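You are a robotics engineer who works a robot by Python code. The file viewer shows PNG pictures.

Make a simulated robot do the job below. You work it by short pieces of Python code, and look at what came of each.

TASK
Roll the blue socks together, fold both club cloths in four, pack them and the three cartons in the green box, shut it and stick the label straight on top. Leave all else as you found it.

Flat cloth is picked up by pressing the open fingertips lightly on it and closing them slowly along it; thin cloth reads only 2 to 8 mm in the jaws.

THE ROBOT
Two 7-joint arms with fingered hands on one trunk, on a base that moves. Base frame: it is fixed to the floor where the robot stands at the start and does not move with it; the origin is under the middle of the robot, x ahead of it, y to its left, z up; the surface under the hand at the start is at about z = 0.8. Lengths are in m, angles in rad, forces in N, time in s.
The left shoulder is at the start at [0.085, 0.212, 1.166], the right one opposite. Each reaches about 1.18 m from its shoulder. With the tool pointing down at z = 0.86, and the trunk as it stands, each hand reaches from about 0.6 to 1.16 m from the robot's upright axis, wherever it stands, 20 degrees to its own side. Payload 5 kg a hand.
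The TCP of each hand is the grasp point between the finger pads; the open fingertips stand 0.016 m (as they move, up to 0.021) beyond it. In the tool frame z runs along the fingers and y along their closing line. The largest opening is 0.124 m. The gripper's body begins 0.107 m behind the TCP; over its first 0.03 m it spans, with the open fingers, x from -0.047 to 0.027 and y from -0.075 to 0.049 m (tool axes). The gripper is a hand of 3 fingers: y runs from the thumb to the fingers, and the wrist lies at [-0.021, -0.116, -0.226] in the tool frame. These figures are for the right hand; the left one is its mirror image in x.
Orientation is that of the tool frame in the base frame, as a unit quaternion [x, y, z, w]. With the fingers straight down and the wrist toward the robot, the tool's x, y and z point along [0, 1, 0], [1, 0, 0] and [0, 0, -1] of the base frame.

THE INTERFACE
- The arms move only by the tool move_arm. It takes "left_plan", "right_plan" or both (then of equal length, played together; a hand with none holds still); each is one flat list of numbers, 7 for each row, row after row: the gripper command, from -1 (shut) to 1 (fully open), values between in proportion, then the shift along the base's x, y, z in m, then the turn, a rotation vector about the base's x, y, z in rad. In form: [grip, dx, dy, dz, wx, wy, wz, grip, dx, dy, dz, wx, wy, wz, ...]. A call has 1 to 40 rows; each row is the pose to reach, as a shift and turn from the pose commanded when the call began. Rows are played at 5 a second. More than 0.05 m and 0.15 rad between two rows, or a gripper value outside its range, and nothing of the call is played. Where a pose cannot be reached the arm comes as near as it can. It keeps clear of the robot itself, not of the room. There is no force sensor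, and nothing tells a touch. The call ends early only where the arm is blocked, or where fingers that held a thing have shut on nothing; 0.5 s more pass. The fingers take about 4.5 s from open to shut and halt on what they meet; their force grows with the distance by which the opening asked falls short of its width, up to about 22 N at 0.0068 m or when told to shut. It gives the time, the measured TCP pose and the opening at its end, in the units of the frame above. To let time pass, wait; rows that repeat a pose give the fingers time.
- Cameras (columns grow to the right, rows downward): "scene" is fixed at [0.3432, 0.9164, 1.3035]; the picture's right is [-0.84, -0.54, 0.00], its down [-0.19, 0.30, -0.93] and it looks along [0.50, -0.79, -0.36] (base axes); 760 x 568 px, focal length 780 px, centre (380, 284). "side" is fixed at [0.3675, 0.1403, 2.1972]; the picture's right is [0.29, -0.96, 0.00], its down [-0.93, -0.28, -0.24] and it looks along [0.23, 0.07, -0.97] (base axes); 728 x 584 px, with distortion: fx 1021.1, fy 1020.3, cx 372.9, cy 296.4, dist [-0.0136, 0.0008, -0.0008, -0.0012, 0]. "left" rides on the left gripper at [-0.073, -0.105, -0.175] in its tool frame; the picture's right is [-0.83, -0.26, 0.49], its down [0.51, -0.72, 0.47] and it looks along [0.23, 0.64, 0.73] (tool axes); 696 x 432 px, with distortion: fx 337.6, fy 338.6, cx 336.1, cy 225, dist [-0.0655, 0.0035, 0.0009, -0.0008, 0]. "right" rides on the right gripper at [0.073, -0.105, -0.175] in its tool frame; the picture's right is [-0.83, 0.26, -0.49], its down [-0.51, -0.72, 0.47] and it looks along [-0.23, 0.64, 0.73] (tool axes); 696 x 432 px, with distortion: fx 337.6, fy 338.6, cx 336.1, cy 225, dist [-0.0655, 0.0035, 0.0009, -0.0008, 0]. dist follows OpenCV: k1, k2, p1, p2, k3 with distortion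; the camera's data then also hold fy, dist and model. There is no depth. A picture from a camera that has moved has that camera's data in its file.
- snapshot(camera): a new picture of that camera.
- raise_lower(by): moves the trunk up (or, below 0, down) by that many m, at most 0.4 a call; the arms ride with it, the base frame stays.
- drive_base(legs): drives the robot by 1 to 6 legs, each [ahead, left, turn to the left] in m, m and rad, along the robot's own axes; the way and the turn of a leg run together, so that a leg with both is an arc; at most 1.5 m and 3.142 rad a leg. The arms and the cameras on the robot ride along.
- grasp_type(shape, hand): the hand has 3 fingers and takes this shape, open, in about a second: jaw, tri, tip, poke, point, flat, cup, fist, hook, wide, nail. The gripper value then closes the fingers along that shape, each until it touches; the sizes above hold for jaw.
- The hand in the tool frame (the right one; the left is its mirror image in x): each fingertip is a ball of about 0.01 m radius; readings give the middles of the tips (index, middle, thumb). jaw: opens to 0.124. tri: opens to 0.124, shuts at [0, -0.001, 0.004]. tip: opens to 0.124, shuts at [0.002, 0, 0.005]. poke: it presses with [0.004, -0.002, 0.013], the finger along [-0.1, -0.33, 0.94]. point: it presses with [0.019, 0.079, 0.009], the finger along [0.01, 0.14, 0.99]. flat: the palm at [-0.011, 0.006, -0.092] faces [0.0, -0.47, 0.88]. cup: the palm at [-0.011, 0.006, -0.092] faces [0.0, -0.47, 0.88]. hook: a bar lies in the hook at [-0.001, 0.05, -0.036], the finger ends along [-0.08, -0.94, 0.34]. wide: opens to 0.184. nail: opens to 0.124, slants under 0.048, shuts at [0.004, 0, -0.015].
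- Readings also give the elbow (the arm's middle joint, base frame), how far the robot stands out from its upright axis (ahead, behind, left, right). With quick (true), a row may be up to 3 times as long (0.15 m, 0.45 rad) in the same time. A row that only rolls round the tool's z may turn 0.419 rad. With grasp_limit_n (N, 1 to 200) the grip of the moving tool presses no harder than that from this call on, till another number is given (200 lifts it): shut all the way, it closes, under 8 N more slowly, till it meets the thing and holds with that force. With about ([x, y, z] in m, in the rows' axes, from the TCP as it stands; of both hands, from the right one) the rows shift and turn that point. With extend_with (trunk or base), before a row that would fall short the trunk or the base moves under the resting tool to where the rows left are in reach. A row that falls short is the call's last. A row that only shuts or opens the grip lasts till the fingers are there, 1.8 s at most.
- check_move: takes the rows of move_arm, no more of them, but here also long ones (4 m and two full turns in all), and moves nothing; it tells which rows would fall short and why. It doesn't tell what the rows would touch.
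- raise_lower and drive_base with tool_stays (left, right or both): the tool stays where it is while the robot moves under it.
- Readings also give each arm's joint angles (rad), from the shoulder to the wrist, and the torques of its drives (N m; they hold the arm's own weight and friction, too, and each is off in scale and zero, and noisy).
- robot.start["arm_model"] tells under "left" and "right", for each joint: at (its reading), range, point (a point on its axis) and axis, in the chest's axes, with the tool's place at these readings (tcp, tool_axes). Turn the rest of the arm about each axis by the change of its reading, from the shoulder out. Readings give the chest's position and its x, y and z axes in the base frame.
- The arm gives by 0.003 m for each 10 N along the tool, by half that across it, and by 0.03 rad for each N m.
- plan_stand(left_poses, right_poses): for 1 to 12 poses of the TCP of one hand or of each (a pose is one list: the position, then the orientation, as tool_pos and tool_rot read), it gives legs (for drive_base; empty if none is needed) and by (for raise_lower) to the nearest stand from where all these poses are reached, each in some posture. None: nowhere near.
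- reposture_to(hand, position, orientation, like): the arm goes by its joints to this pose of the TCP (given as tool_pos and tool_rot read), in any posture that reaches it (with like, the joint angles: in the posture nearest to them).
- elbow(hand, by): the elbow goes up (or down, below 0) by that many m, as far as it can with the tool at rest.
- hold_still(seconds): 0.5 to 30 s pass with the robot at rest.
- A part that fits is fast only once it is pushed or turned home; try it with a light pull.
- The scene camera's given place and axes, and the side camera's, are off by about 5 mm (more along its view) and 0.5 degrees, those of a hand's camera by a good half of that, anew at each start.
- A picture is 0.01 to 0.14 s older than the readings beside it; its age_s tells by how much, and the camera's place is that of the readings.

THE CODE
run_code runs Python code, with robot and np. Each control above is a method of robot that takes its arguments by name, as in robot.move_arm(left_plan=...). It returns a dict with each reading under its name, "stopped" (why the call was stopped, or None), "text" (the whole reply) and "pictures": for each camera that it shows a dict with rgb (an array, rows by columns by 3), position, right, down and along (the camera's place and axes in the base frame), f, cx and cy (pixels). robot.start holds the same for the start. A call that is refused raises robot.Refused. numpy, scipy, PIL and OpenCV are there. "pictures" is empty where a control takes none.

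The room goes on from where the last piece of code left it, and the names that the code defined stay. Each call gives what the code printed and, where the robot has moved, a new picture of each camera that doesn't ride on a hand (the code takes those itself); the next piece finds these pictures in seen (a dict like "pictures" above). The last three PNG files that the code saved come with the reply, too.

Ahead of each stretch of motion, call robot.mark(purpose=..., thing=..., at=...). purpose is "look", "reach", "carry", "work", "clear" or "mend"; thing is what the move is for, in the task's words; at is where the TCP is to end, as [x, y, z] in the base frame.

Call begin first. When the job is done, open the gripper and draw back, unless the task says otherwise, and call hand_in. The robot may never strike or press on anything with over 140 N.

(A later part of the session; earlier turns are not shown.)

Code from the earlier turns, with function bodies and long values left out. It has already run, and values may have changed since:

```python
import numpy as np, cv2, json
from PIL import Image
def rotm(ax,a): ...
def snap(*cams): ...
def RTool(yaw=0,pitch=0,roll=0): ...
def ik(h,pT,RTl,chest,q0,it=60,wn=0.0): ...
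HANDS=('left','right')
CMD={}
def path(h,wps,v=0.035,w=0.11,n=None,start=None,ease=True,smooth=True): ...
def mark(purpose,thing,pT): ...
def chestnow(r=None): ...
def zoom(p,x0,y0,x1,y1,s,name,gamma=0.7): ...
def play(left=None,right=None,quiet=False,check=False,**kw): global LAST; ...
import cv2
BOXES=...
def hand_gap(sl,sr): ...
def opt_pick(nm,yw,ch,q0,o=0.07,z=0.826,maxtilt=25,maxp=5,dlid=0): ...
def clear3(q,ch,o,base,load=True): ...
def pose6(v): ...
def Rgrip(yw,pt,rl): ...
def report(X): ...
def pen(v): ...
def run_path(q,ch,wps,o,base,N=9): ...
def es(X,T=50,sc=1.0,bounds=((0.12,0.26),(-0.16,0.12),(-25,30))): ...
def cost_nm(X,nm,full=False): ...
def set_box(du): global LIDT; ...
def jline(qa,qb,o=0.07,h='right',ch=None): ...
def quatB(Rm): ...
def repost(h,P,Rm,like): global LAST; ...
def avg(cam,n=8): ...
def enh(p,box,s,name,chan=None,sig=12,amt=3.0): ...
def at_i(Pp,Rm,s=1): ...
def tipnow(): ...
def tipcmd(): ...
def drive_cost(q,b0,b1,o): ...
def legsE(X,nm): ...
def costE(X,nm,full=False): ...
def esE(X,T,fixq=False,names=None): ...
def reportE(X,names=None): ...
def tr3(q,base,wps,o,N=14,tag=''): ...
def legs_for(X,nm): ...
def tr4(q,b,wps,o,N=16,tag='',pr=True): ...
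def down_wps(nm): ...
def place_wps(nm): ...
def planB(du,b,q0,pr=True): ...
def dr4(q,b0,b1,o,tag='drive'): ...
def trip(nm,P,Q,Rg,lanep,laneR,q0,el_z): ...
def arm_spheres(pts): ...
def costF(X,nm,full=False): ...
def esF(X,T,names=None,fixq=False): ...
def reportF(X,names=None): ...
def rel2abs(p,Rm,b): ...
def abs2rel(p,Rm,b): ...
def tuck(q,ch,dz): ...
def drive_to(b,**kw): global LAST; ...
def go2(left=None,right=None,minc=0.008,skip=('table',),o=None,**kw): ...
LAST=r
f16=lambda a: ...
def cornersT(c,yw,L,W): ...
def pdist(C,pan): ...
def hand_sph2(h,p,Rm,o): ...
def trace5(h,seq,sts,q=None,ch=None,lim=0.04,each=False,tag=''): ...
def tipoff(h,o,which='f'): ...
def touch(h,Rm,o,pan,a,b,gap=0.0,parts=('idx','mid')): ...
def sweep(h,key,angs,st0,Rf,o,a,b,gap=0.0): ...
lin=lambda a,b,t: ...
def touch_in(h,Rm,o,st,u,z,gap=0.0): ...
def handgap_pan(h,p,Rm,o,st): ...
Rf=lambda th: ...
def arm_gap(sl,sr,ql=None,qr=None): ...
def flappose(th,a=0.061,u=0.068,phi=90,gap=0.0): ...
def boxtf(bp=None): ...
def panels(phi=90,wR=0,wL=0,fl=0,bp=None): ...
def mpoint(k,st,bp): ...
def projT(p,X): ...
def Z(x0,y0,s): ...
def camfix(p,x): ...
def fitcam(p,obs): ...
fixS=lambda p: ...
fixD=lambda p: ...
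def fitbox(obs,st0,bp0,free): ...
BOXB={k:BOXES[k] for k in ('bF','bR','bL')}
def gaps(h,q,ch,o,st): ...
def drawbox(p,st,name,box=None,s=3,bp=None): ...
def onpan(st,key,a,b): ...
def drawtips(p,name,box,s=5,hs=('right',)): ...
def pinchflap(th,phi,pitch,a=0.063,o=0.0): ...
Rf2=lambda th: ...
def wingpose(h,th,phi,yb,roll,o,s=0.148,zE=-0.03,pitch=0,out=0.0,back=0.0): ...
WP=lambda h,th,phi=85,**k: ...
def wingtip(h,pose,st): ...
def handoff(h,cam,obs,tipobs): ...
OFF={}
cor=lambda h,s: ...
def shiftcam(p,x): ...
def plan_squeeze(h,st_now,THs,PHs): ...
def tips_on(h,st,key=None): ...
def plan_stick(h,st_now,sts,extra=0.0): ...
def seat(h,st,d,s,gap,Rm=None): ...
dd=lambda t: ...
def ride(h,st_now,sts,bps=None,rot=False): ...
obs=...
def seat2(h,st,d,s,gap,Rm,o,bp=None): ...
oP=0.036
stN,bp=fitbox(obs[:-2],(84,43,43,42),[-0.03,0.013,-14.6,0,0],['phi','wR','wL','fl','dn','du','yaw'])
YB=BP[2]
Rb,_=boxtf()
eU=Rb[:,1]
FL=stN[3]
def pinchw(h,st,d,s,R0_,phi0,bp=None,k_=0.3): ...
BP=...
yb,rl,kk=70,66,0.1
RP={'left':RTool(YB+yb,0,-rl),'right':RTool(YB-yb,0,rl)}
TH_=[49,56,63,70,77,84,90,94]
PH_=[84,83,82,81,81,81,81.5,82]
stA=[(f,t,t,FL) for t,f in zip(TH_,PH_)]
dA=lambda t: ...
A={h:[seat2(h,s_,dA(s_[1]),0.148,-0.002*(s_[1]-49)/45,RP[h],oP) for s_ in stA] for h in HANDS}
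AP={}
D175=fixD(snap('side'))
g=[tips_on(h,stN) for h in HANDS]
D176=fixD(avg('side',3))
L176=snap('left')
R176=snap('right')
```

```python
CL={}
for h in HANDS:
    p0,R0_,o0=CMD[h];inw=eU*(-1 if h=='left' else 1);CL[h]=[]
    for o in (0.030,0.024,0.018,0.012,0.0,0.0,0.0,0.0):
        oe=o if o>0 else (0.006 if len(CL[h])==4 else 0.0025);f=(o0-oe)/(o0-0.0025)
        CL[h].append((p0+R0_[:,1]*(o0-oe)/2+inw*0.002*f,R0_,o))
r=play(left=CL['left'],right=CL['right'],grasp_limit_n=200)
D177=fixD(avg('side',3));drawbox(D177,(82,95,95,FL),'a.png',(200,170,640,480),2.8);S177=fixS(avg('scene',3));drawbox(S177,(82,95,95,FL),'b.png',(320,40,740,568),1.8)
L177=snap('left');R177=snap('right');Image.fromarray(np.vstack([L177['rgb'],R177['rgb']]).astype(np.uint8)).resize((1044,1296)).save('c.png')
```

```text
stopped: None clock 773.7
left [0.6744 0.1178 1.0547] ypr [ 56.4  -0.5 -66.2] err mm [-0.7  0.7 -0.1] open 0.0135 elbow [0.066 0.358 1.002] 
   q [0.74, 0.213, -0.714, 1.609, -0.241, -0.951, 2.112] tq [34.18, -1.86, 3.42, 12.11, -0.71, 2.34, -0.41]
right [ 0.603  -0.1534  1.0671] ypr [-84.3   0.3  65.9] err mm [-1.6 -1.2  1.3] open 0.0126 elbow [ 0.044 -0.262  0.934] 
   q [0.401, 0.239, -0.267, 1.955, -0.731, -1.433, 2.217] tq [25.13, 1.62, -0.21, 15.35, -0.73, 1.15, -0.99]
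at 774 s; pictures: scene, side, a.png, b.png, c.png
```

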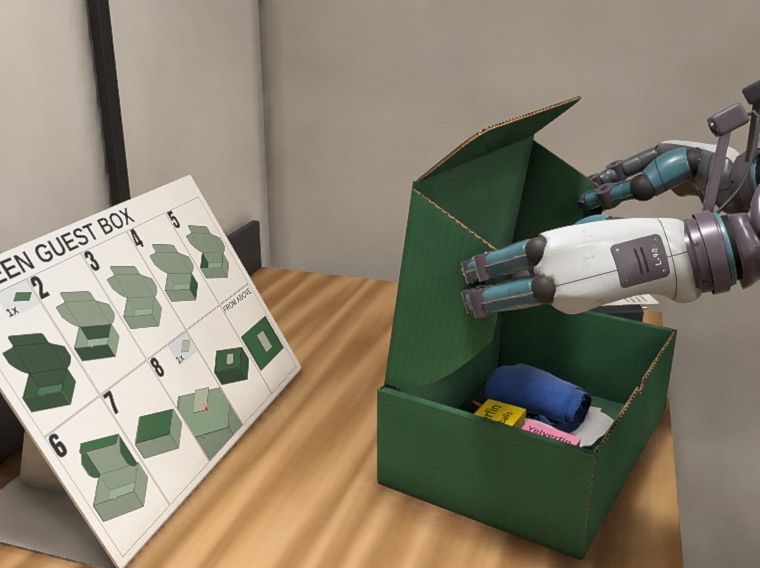

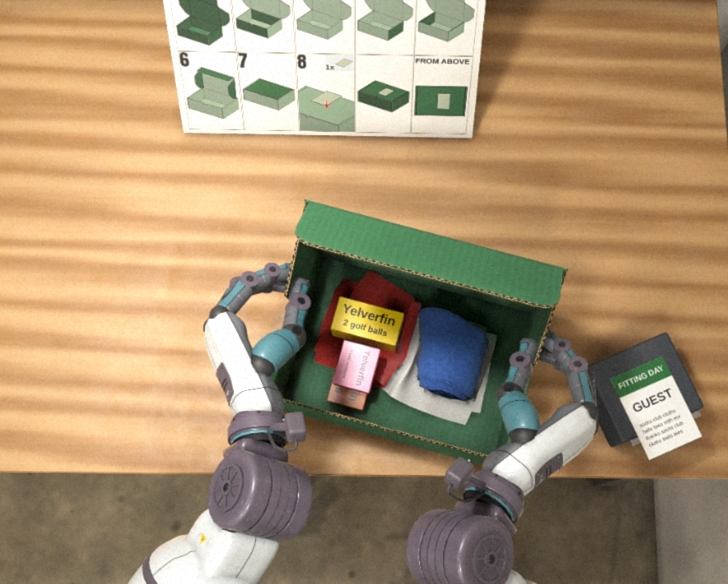

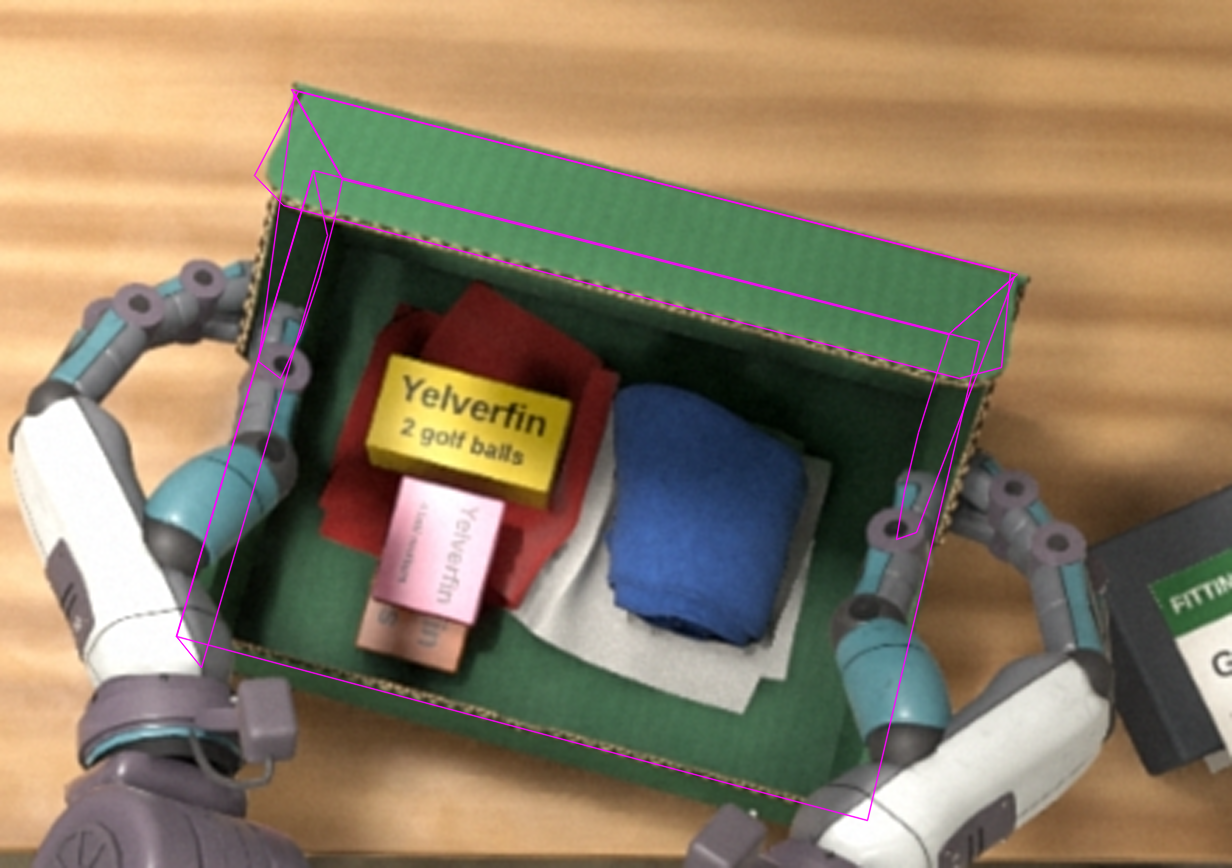

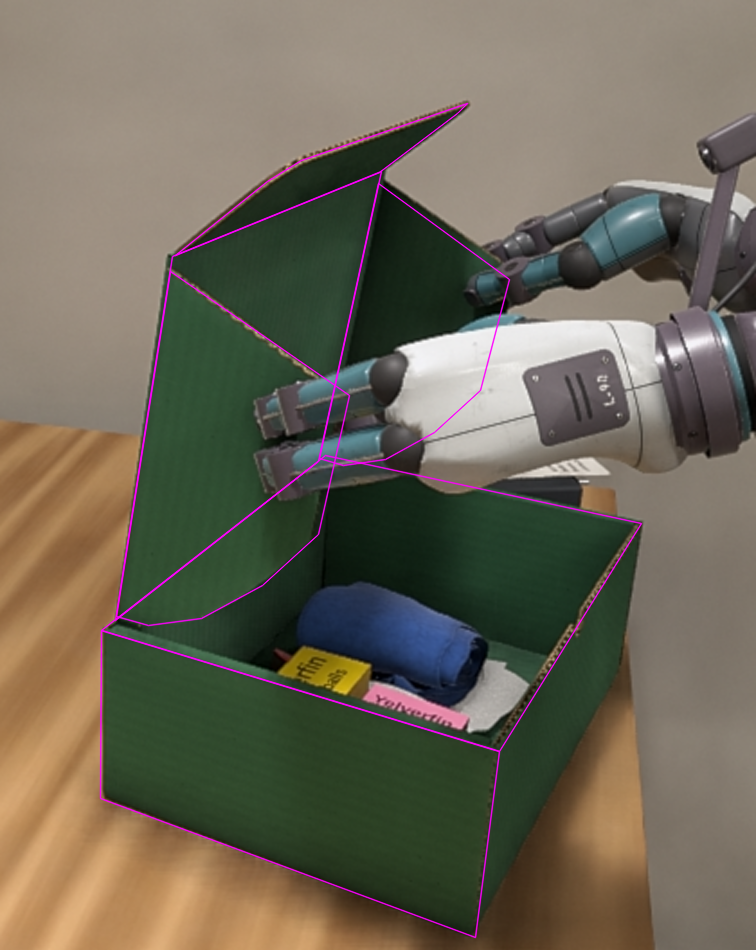

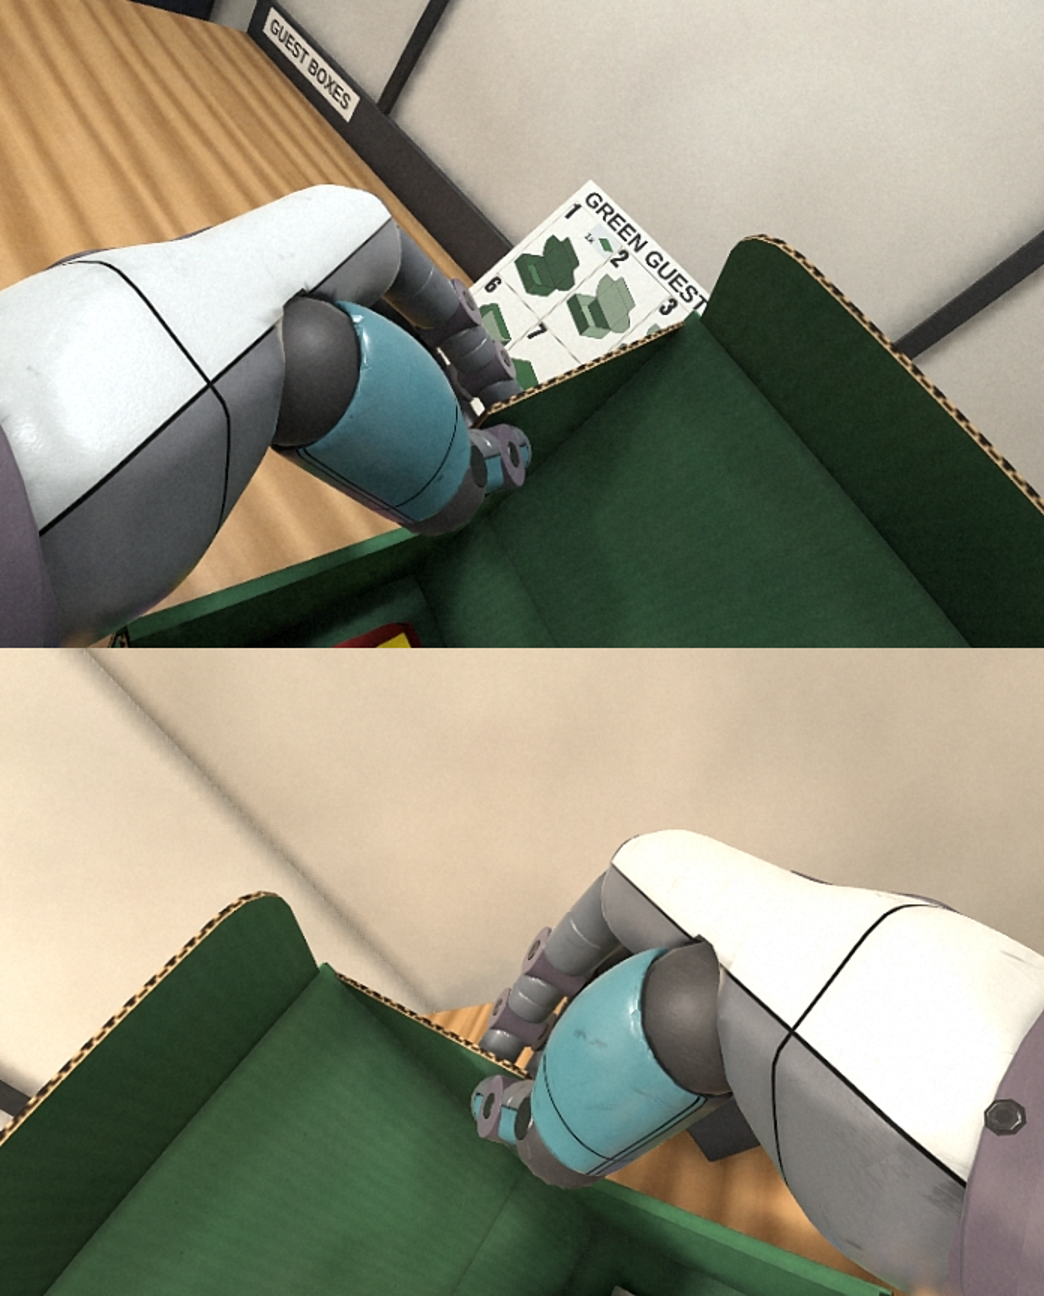

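```python
s_=robot.snapshot(camera='side');print({k:v for k,v in s_.items() if 'open' in k or 'tips' in k or k=='clock'});print(LAST['text'])
zoom(D177,200,240,340,380,7,'a.png',0.7);zoom(D177,480,300,620,440,7,'b.png',0.7)
for h in HANDS: print(h,np.round(tips_on(h,(82.5,90,90,FL)),4).tolist())
```

```text
{}
clock: 773.7
left_tool_pos: [0.6146, 0.3015, 1.0547]
left_tool_rot: [0.129, 0.828, -0.086, 0.539]
left_opening: 0.0135
left_shape: jaw
left_fingertips: [[-0.0084, 0.014, 0.0038], [0.0149, 0.0124, 0.0023], [-0.002, -0.0069, 0.0001]]
left_joint angles: [0.74, 0.213, -0.714, 1.609, -0.241, -0.951, 2.112]
left_joint torques: [34.18, -1.86, 3.42, 12.11, -0.71, 2.34, -0.41]
left_elbow: [-0.037, 0.362, 1.002]
right_tool_pos: [0.6218, 0.0212, 1.0671]
right_tool_rot: [0.824, 0.158, 0.534, -0.101]
right_opening: 0.0126
right_shape: jaw
right_fingertips: [[0.0081, 0.0143, 0.0034], [-0.0152, 0.011, 0.0023], [0.0025, -0.008, 0.0002]]
right_joint angles: [0.401, 0.239, -0.267, 1.955, -0.731, -1.433, 2.217]
right_joint torques: [25.13, 1.62, -0.21, 15.35, -0.73, 1.15, -0.99]
right_elbow: [0.115, -0.239, 0.934]
left joints allow a turn about the tool's z of: [5.934, -2.443]
right joints allow a turn about the tool's z of: [2.094, -3.491]
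trunk travel left (down, up): [-0.559, 0.004]
robot x, y, heading: [-0.1725, -0.0289, 0.471]
stands out: [0.88, 0.26, 0.38, 0.39]
chest position: [-0.1845, -0.0366, 1.3784]
chest axes: [[0.8847, 0.4462, -0.1352], [-0.4504, 0.8928, -0.0001], [0.1206, 0.061, 0.9908]]
left [[0.0756, 0.158, 0.0065], [0.0889, 0.1389, 0.0085], [0.0887, 0.1554, -0.0112]]
right [[0.0761, 0.1594, 0.0079], [0.0897, 0.1402, 0.0084], [0.0889, 0.1572, -0.0113]]
at 774 s; pictures: a.png, b.png
```

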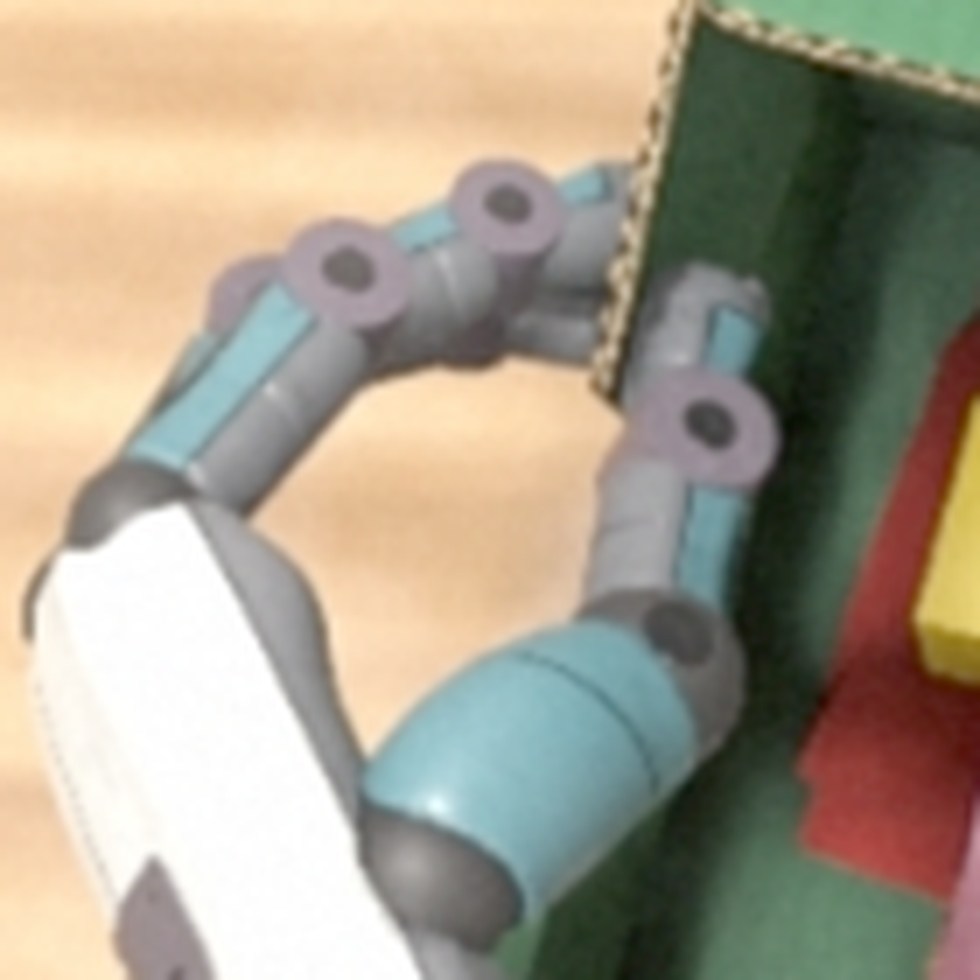

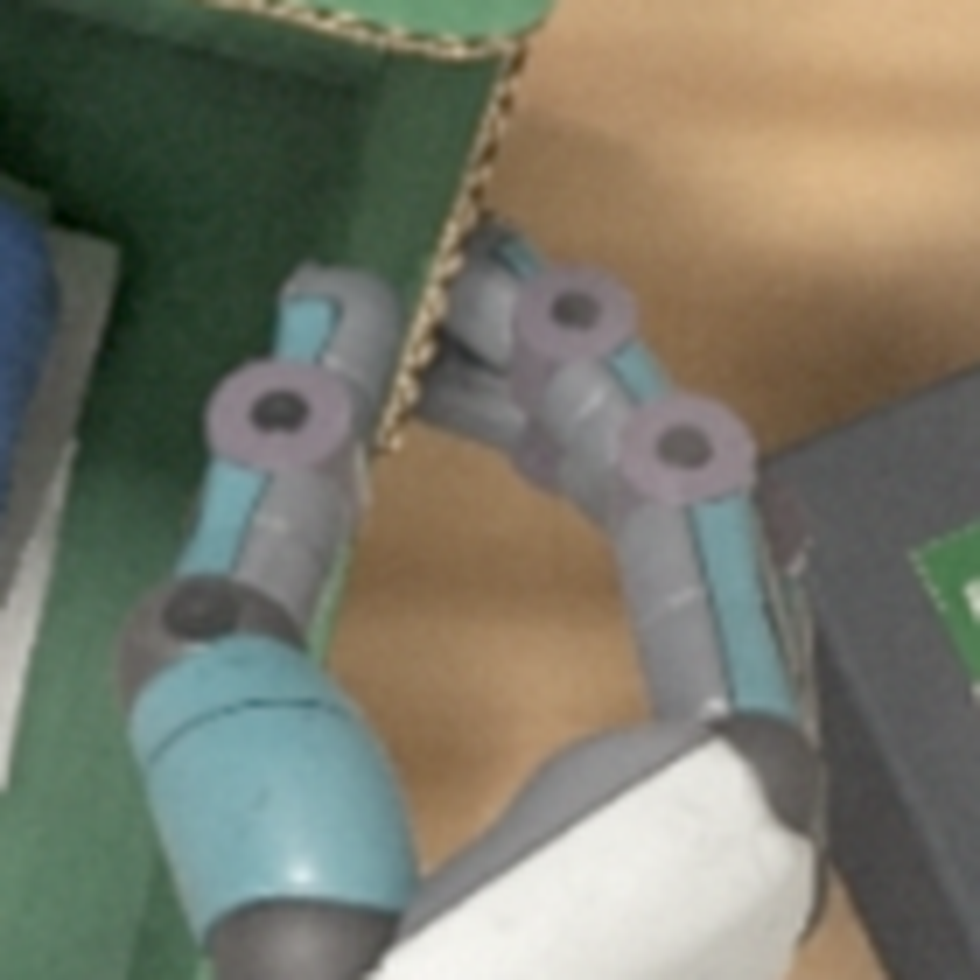

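```python
st_now=(82.6,89.5,89.5,FL);BP[0]-=0.001
REF={}
for h in HANDS:
    k='wL' if h=='left' else 'wR';O,e1,e2,m,P=panels(*st_now)[k];p0,R0_,o=CMD[h];X_=p0+OFF[h]-O
    REF[h]=(np.array([X_@e1,X_@e2,X_@m]),R0_.copy(),list(BP));print(h,np.round(REF[h][0],4))
def ridep(h,st,bp,k_=0.15):
    k='wL' if h=='left' else 'wR';sg=1 if h=='left' else -1;c,R0_,bp0=REF[h];O,e1,e2,m,P=panels(*st,bp=bp)[k];th=st[2 if h=='left' else 1]
    Rm=rotm([0,0,1],np.radians(bp[2]))@rotm([0,1,0],k_*np.radians(st[0]-82.6))@rotm([0,0,1],np.radians(-bp0[2]+sg*0.7*(th-89.5)))@R0_
    return (O+c[0]*e1+c[1]*e2+c[2]*m-OFF[h],Rm,0.0)
stB=[(82,92.5,92.5,FL),(80,95,95,FL),(76,95,95,FL),(71,95,95,FL),(66,95,95,FL),(62,95,95,FL)]
B1={h:[ridep(h,s_,BP) for s_ in stB] for h in HANDS};print(arm_gap(B1['left'],B1['right']))
mark('work','lid of the green box',ridep('right',(42,94,94,FL),[0.003,0,0,0,0])[0])
r=play(left=B1['left'],right=B1['right'])
D178=fixD(avg('side',2));drawbox(D178,stB[-1],'a.png',(200,170,640,480),2.8);S178=fixS(avg('scene',2));drawbox(S178,stB[-1],'b.png',(340,80,760,568),2)
```

```text
left [ 0.0859  0.1531 -0.0055]
right [ 0.0859  0.1531 -0.006 ]
0.031
stopped: None clock 775.5
left [0.6311 0.1211 1.0117] ypr [ 57.6   2.7 -69.1] err mm [-1.2  1.5  2.4] open 0.0102 elbow [0.013 0.347 0.966] 
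   q [0.6, 0.209, -0.707, 1.665, -0.457, -0.927, 2.25] tq [28.86, -1.67, 1.84, 11.96, -0.31, 2.4, -0.73]
right [ 0.5639 -0.1345  1.0233] ypr [-86.5   2.3  69.2] err mm [-2.  -0.8  3. ] open 0.0096 elbow [ 0.007 -0.262  0.922] 
   q [0.319, 0.232, -0.356, 1.939, -0.89, -1.459, 2.4] tq [22.55, 0.6, 0.13, 15.88, -0.61, 1.08, -1.27]
at 776 s; pictures: scene, side, a.png, b.png
```

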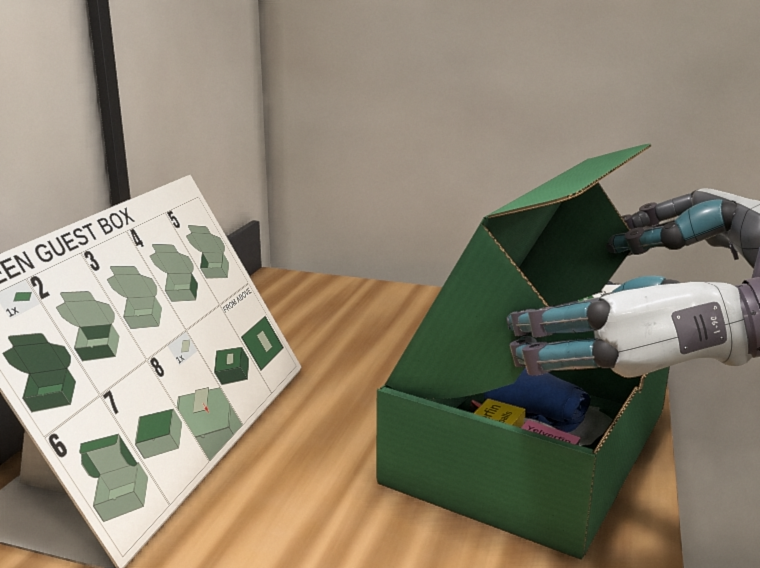

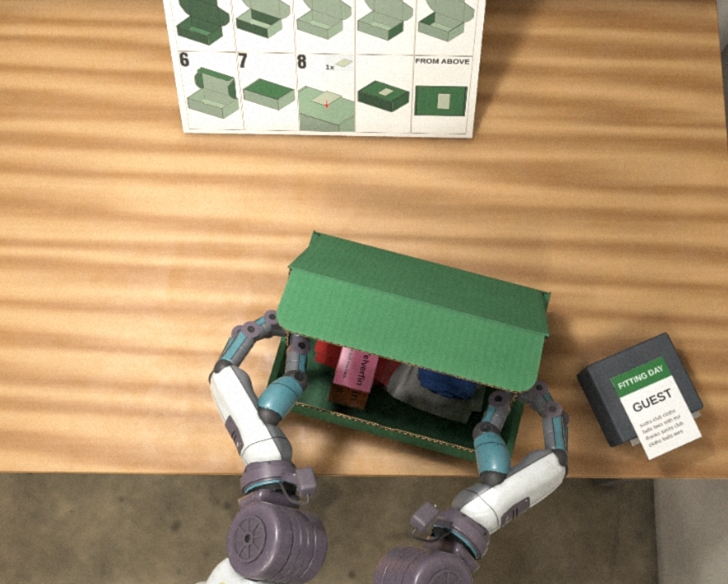

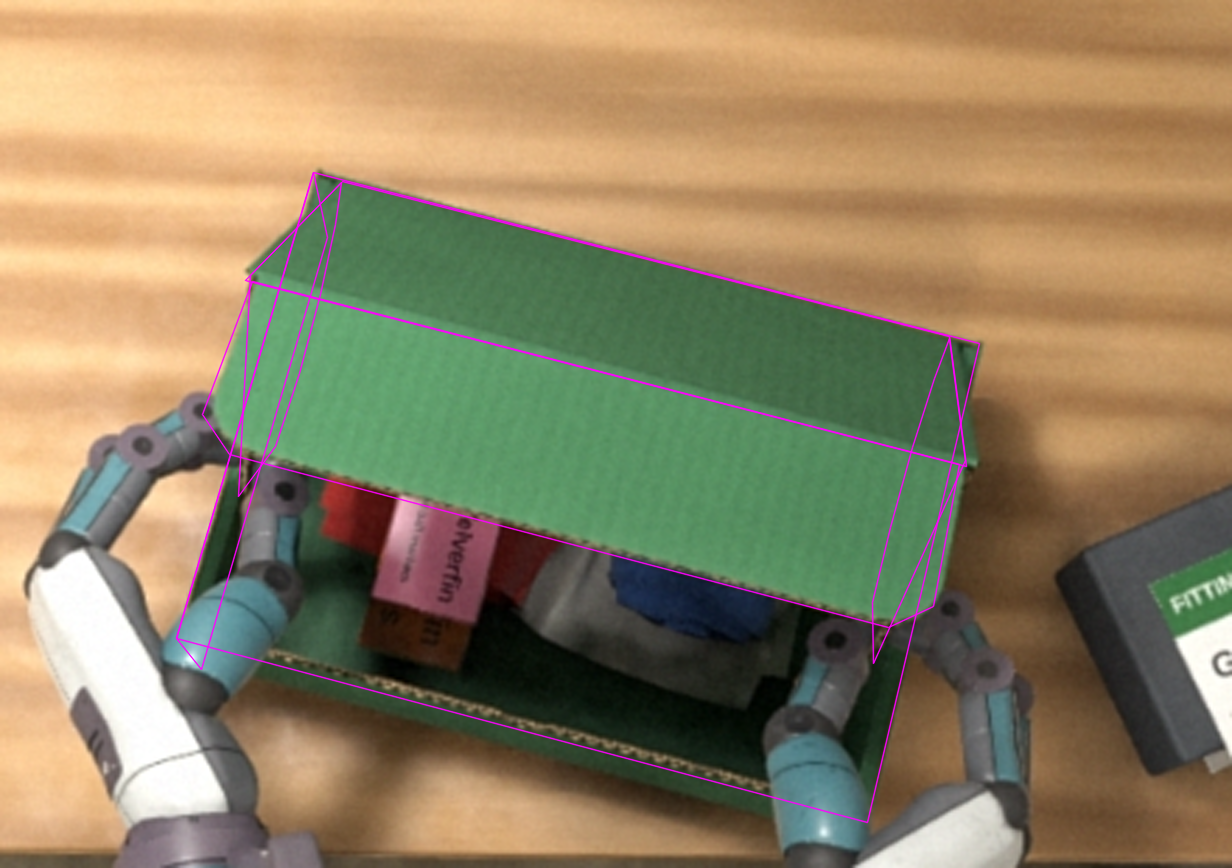

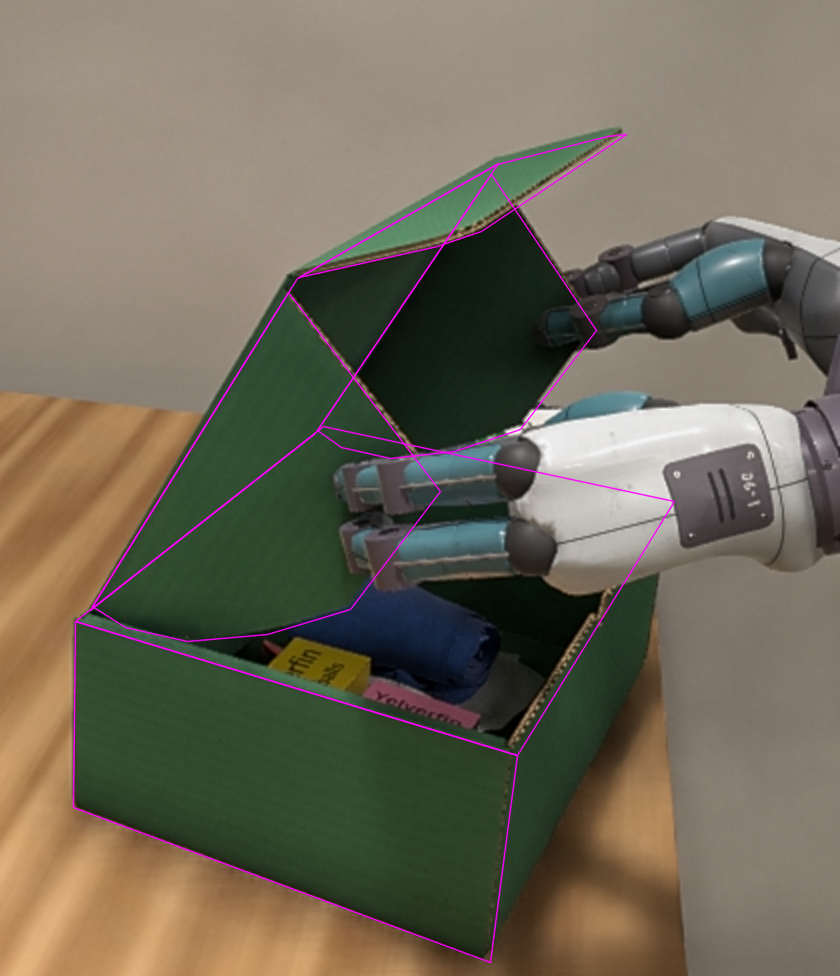

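```python
PH3=[58,54,51,48,46,44,43,42,41.5,41];w=np.array([0,0.04,0.12,0.24,0.39,0.56,0.72,0.86,0.96,1.0])
BPT=[0.0,0.001,0.0,0,0]
bps=[[BP[i]*(1-x)+BPT[i]*x for i in range(5)] for x in w];stB=[(f,94,94,FL) for f in PH3]
B2={h:[ridep(h,s_,b_) for s_,b_ in zip(stB,bps)] for h in HANDS};print(arm_gap(B2['left'],B2['right']))
BP0=list(BP)
for h in HANDS:
    q=np.array(LAST[h+'_joint angles'])
    for a,b_,c in B2[h][:-1]: q=ik(h,a+OFF[h],b_,chestnow(),q)[0]
    BP=bps[-1];trace5(h,[(B2[h][-1][0]+OFF[h],B2[h][-1][1],0.0035)],stB[-1],q,lim=0.05);BP=BP0
play(left=B2['left'],right=B2['right'],check=True)
```

```text
0.04
   left [ 0.48  0.06 -0.68  1.57 -0.86 -1.    2.48] elb [-0.02  0.27  0.94] err 0.0 marg 0.46 q6 -1.0 dq 0.01 {'wL': (-0.009, 'idx0'), 'bF': (0.028, 'thb1.7'), 'bL': (0.008, 'mid0')}
   right [ 0.27  0.41 -0.35  1.81 -0.74 -1.08  2.54] elb [-0.   -0.35  0.94] err 0.0 marg 0.46 q6 -1.08 dq 0.01 {'wR': (-0.009, 'idx0'), 'bF': (0.028, 'thb1.7'), 'bR': (0.008, 'mid0')}
every row is in reach
left fingertips at the last pose, as now bent (base frame): [[0.558, 0.283, 0.958], [0.549, 0.282, 0.935], [0.553, 0.263, 0.951]]
right fingertips at the last pose, as now bent (base frame): [[0.637, 0.009, 0.969], [0.628, 0.005, 0.947], [0.622, 0.023, 0.963]]
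at 776 s; pictures: scene, side
```

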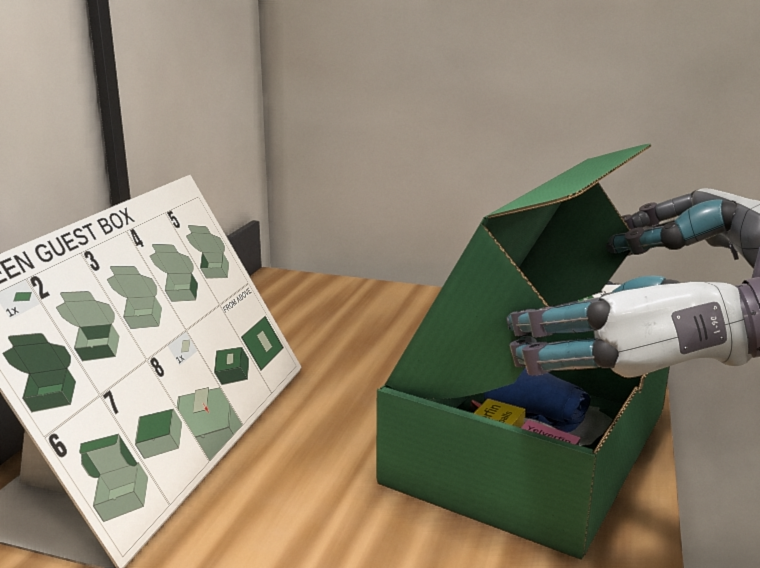

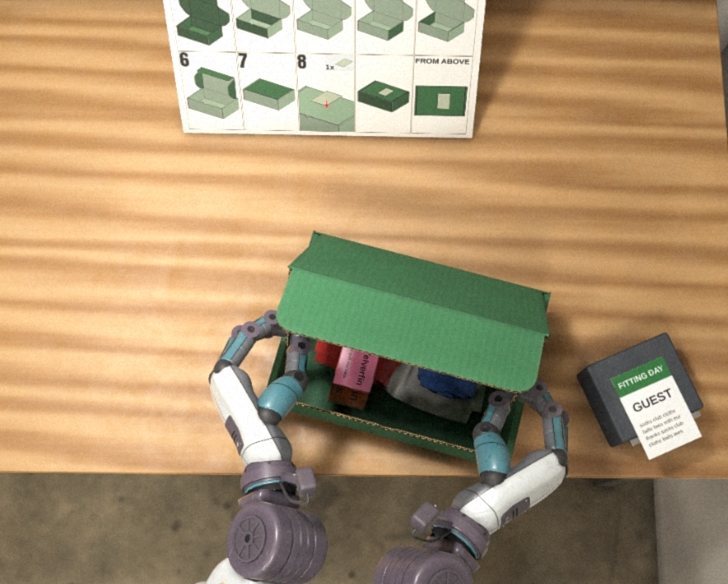

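```python
r=play(left=B2['left'],right=B2['right'])
BP=list(BPT)
D179=fixD(avg('side',3));drawbox(D179,stB[-1],'a.png',(220,190,640,480),2.8);S179=fixS(avg('scene',3));drawbox(S179,stB[-1],'b.png',(340,150,760,568),2.2)
L179=snap('left');R179=snap('right');Image.fromarray(np.vstack([L179['rgb'],R179['rgb']]).astype(np.uint8)).resize((1044,1296)).save('c.png')
```

```text
stopped: None clock 777.9
left [0.6054 0.1066 0.9523] ypr [ 68.4   5.7 -72.3] err mm [0.4 1.6 2.2] open 0.009 elbow [-0.025  0.265  0.933] 
   q [0.469, 0.052, -0.679, 1.566, -0.887, -1.005, 2.499] tq [24.67, -5.62, -1.07, 12.46, -0.85, 2.03, -0.69]
right [ 0.6038 -0.1611  0.963 ] ypr [-68.    6.2  72.2] err mm [-0.7 -1.6  1.9] open 0.0093 elbow [-0.009 -0.346  0.939] 
   q [0.258, 0.405, -0.34, 1.836, -0.747, -1.093, 2.532] tq [22.62, 8.12, 2.49, 18.86, -1.42, 1.38, -1.21]
at 778 s; pictures: scene, side, a.png, b.png, c.png
```

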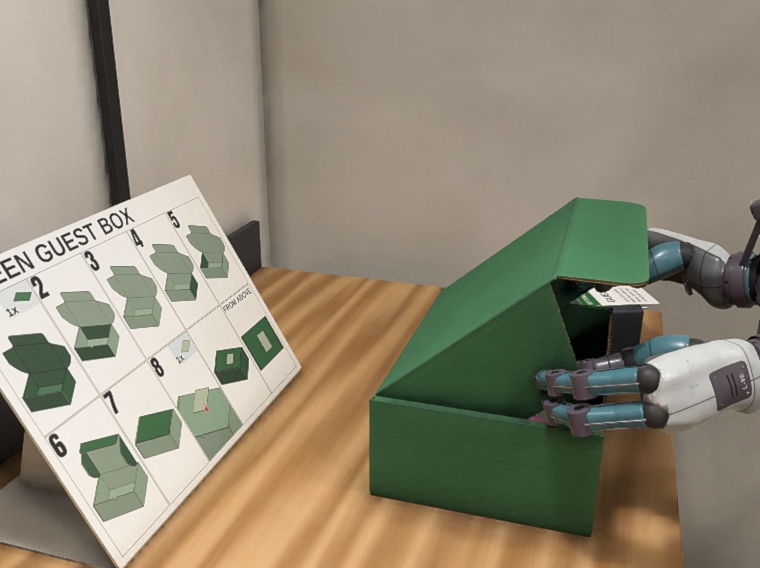

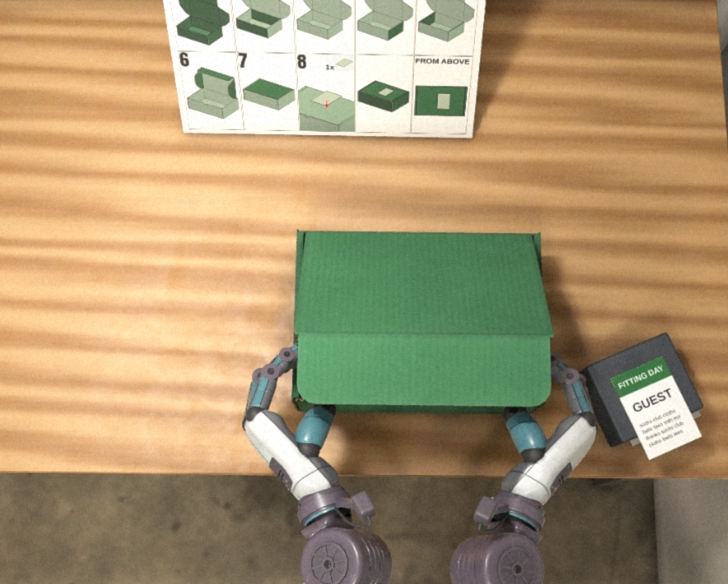

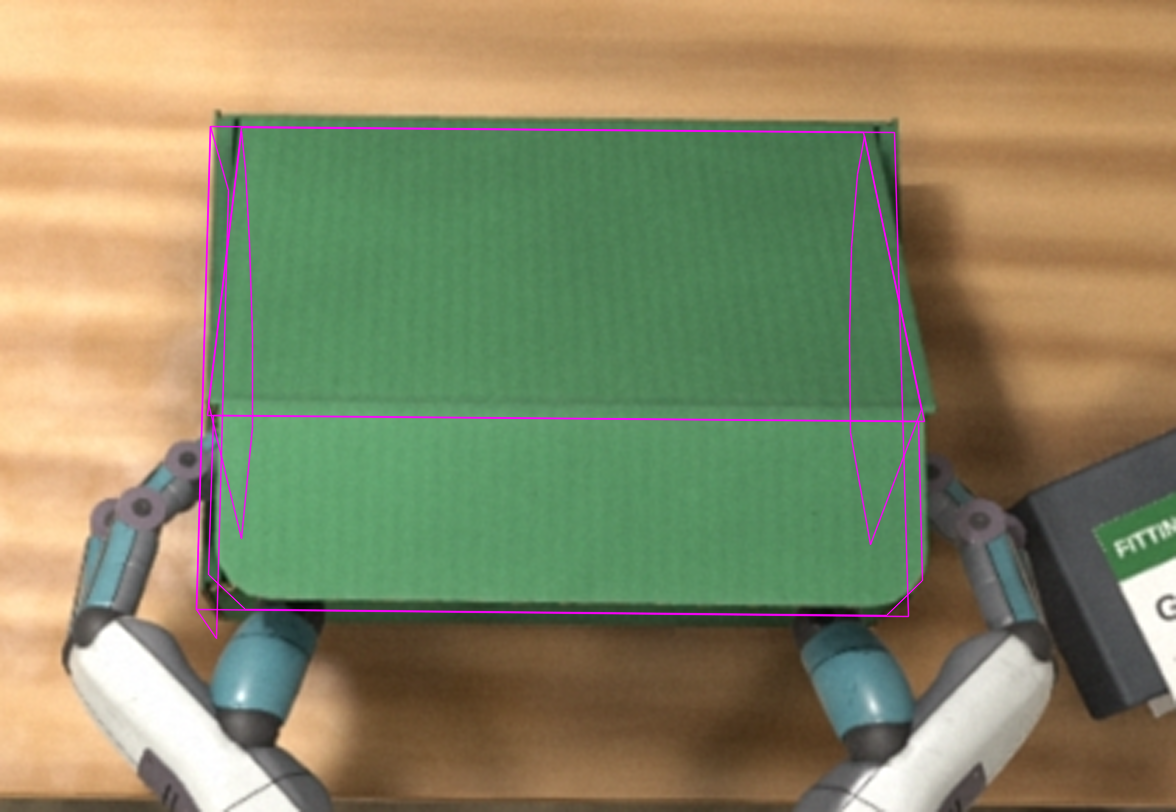

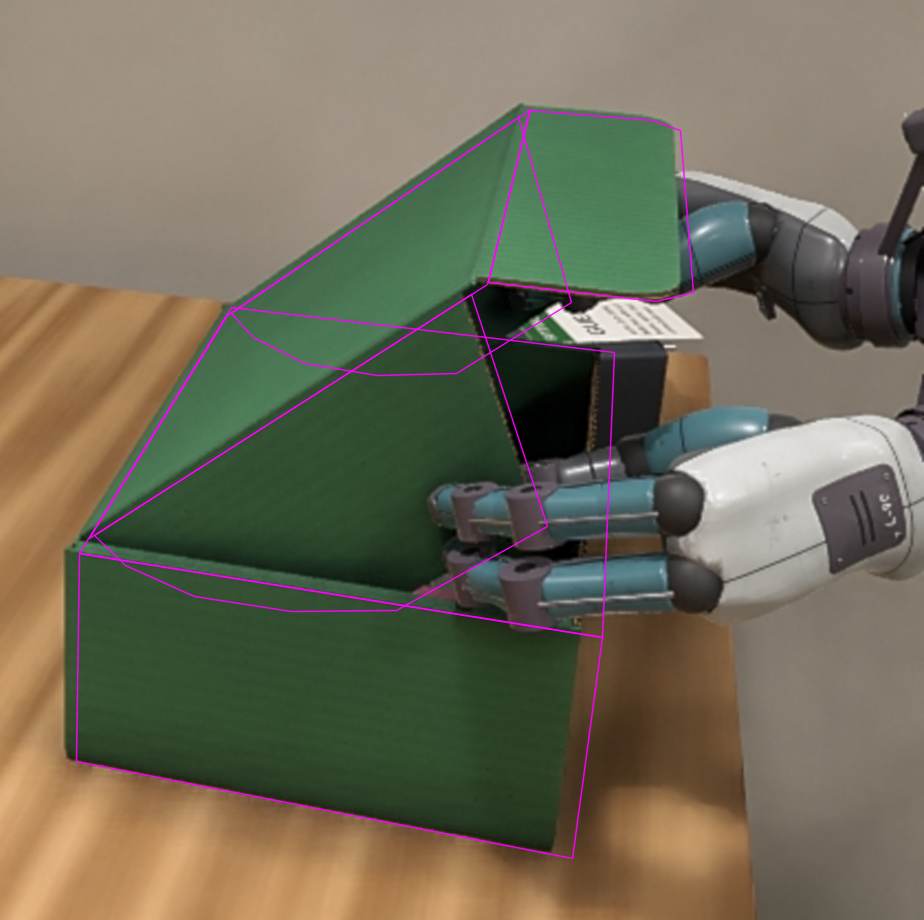

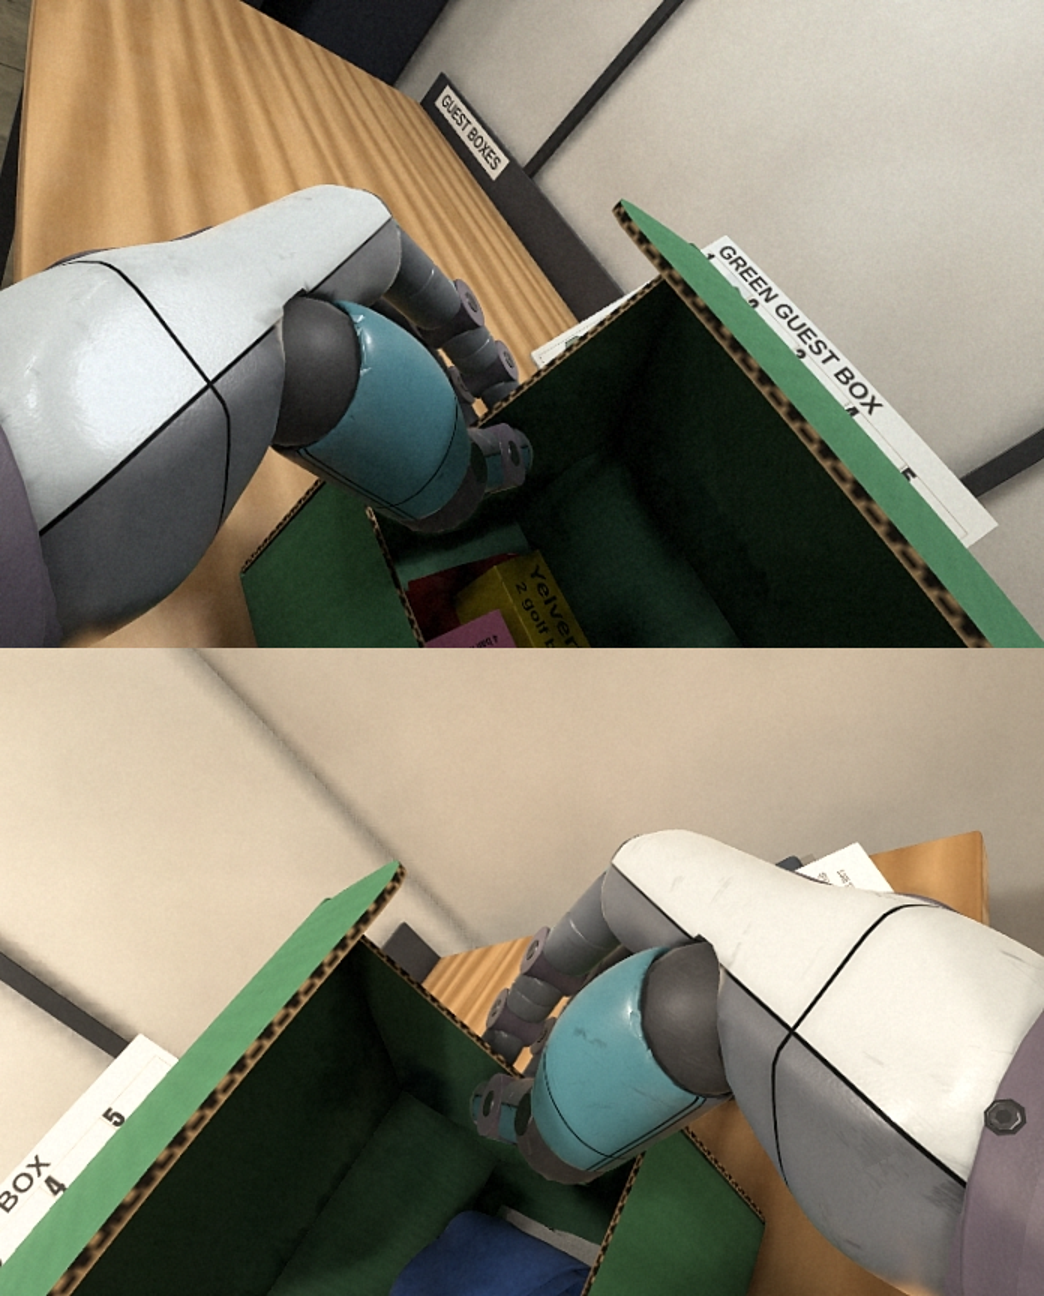

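```python
import inspect
D180=fixD(avg('side',4));S180=fixS(avg('scene',4));L180=avg('left',4);R180=avg('right',4)
def sv(p,name,s=2,g=0.8):
    im=(255*(np.clip(p['rgb'],0,255)/255.)**g).astype('u1');im=cv2.resize(im,None,fx=s,fy=s,interpolation=cv2.INTER_CUBIC);Image.fromarray(im).save(name)
sv(D180,'a.png',2);sv(S180,'b.png',2)
im=np.vstack([(255*(np.clip(p['rgb'],0,255)/255.)**0.8).astype('u1') for p in (L180,R180)]);Image.fromarray(cv2.resize(im,None,fx=1.6,fy=1.6,interpolation=cv2.INTER_CUBIC)).save('c.png')
print(BOXES,BOXB)
```

```text
{'wall': ([-2, -1, 0], [2, -0.555, 3]), 'disp': ([0.5, -0.41, 0.8], [0.68, -0.24, 0.89]), 'rail': ([1.185, -1, 0], [2, 2, 0.91]), 'back': ([1.205, -1, 0], [2, 2, 3]), 'bF': (array([ 0.552, -0.183,  0.8  ]), array([0.561, 0.137, 0.922])), 'bR': (array([ 0.552, -0.184,  0.8  ]), array([ 0.78 , -0.167,  0.922])), 'bL': (array([0.552, 0.12 , 0.8  ]), array([0.78 , 0.139, 0.922]))} {'bF': (array([ 0.552, -0.183,  0.8  ]), array([0.561, 0.137, 0.922])), 'bR': (array([ 0.552, -0.184,  0.8  ]), array([ 0.78 , -0.167,  0.922])), 'bL': (array([0.552, 0.12 , 0.8  ]), array([0.78 , 0.139, 0.922])), 'bB': (array([ 0.778, -0.183,  0.8  ]), array([0.783, 0.137, 0.92 ]))}
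at 778 s; pictures: a.png, b.png, c.png
```

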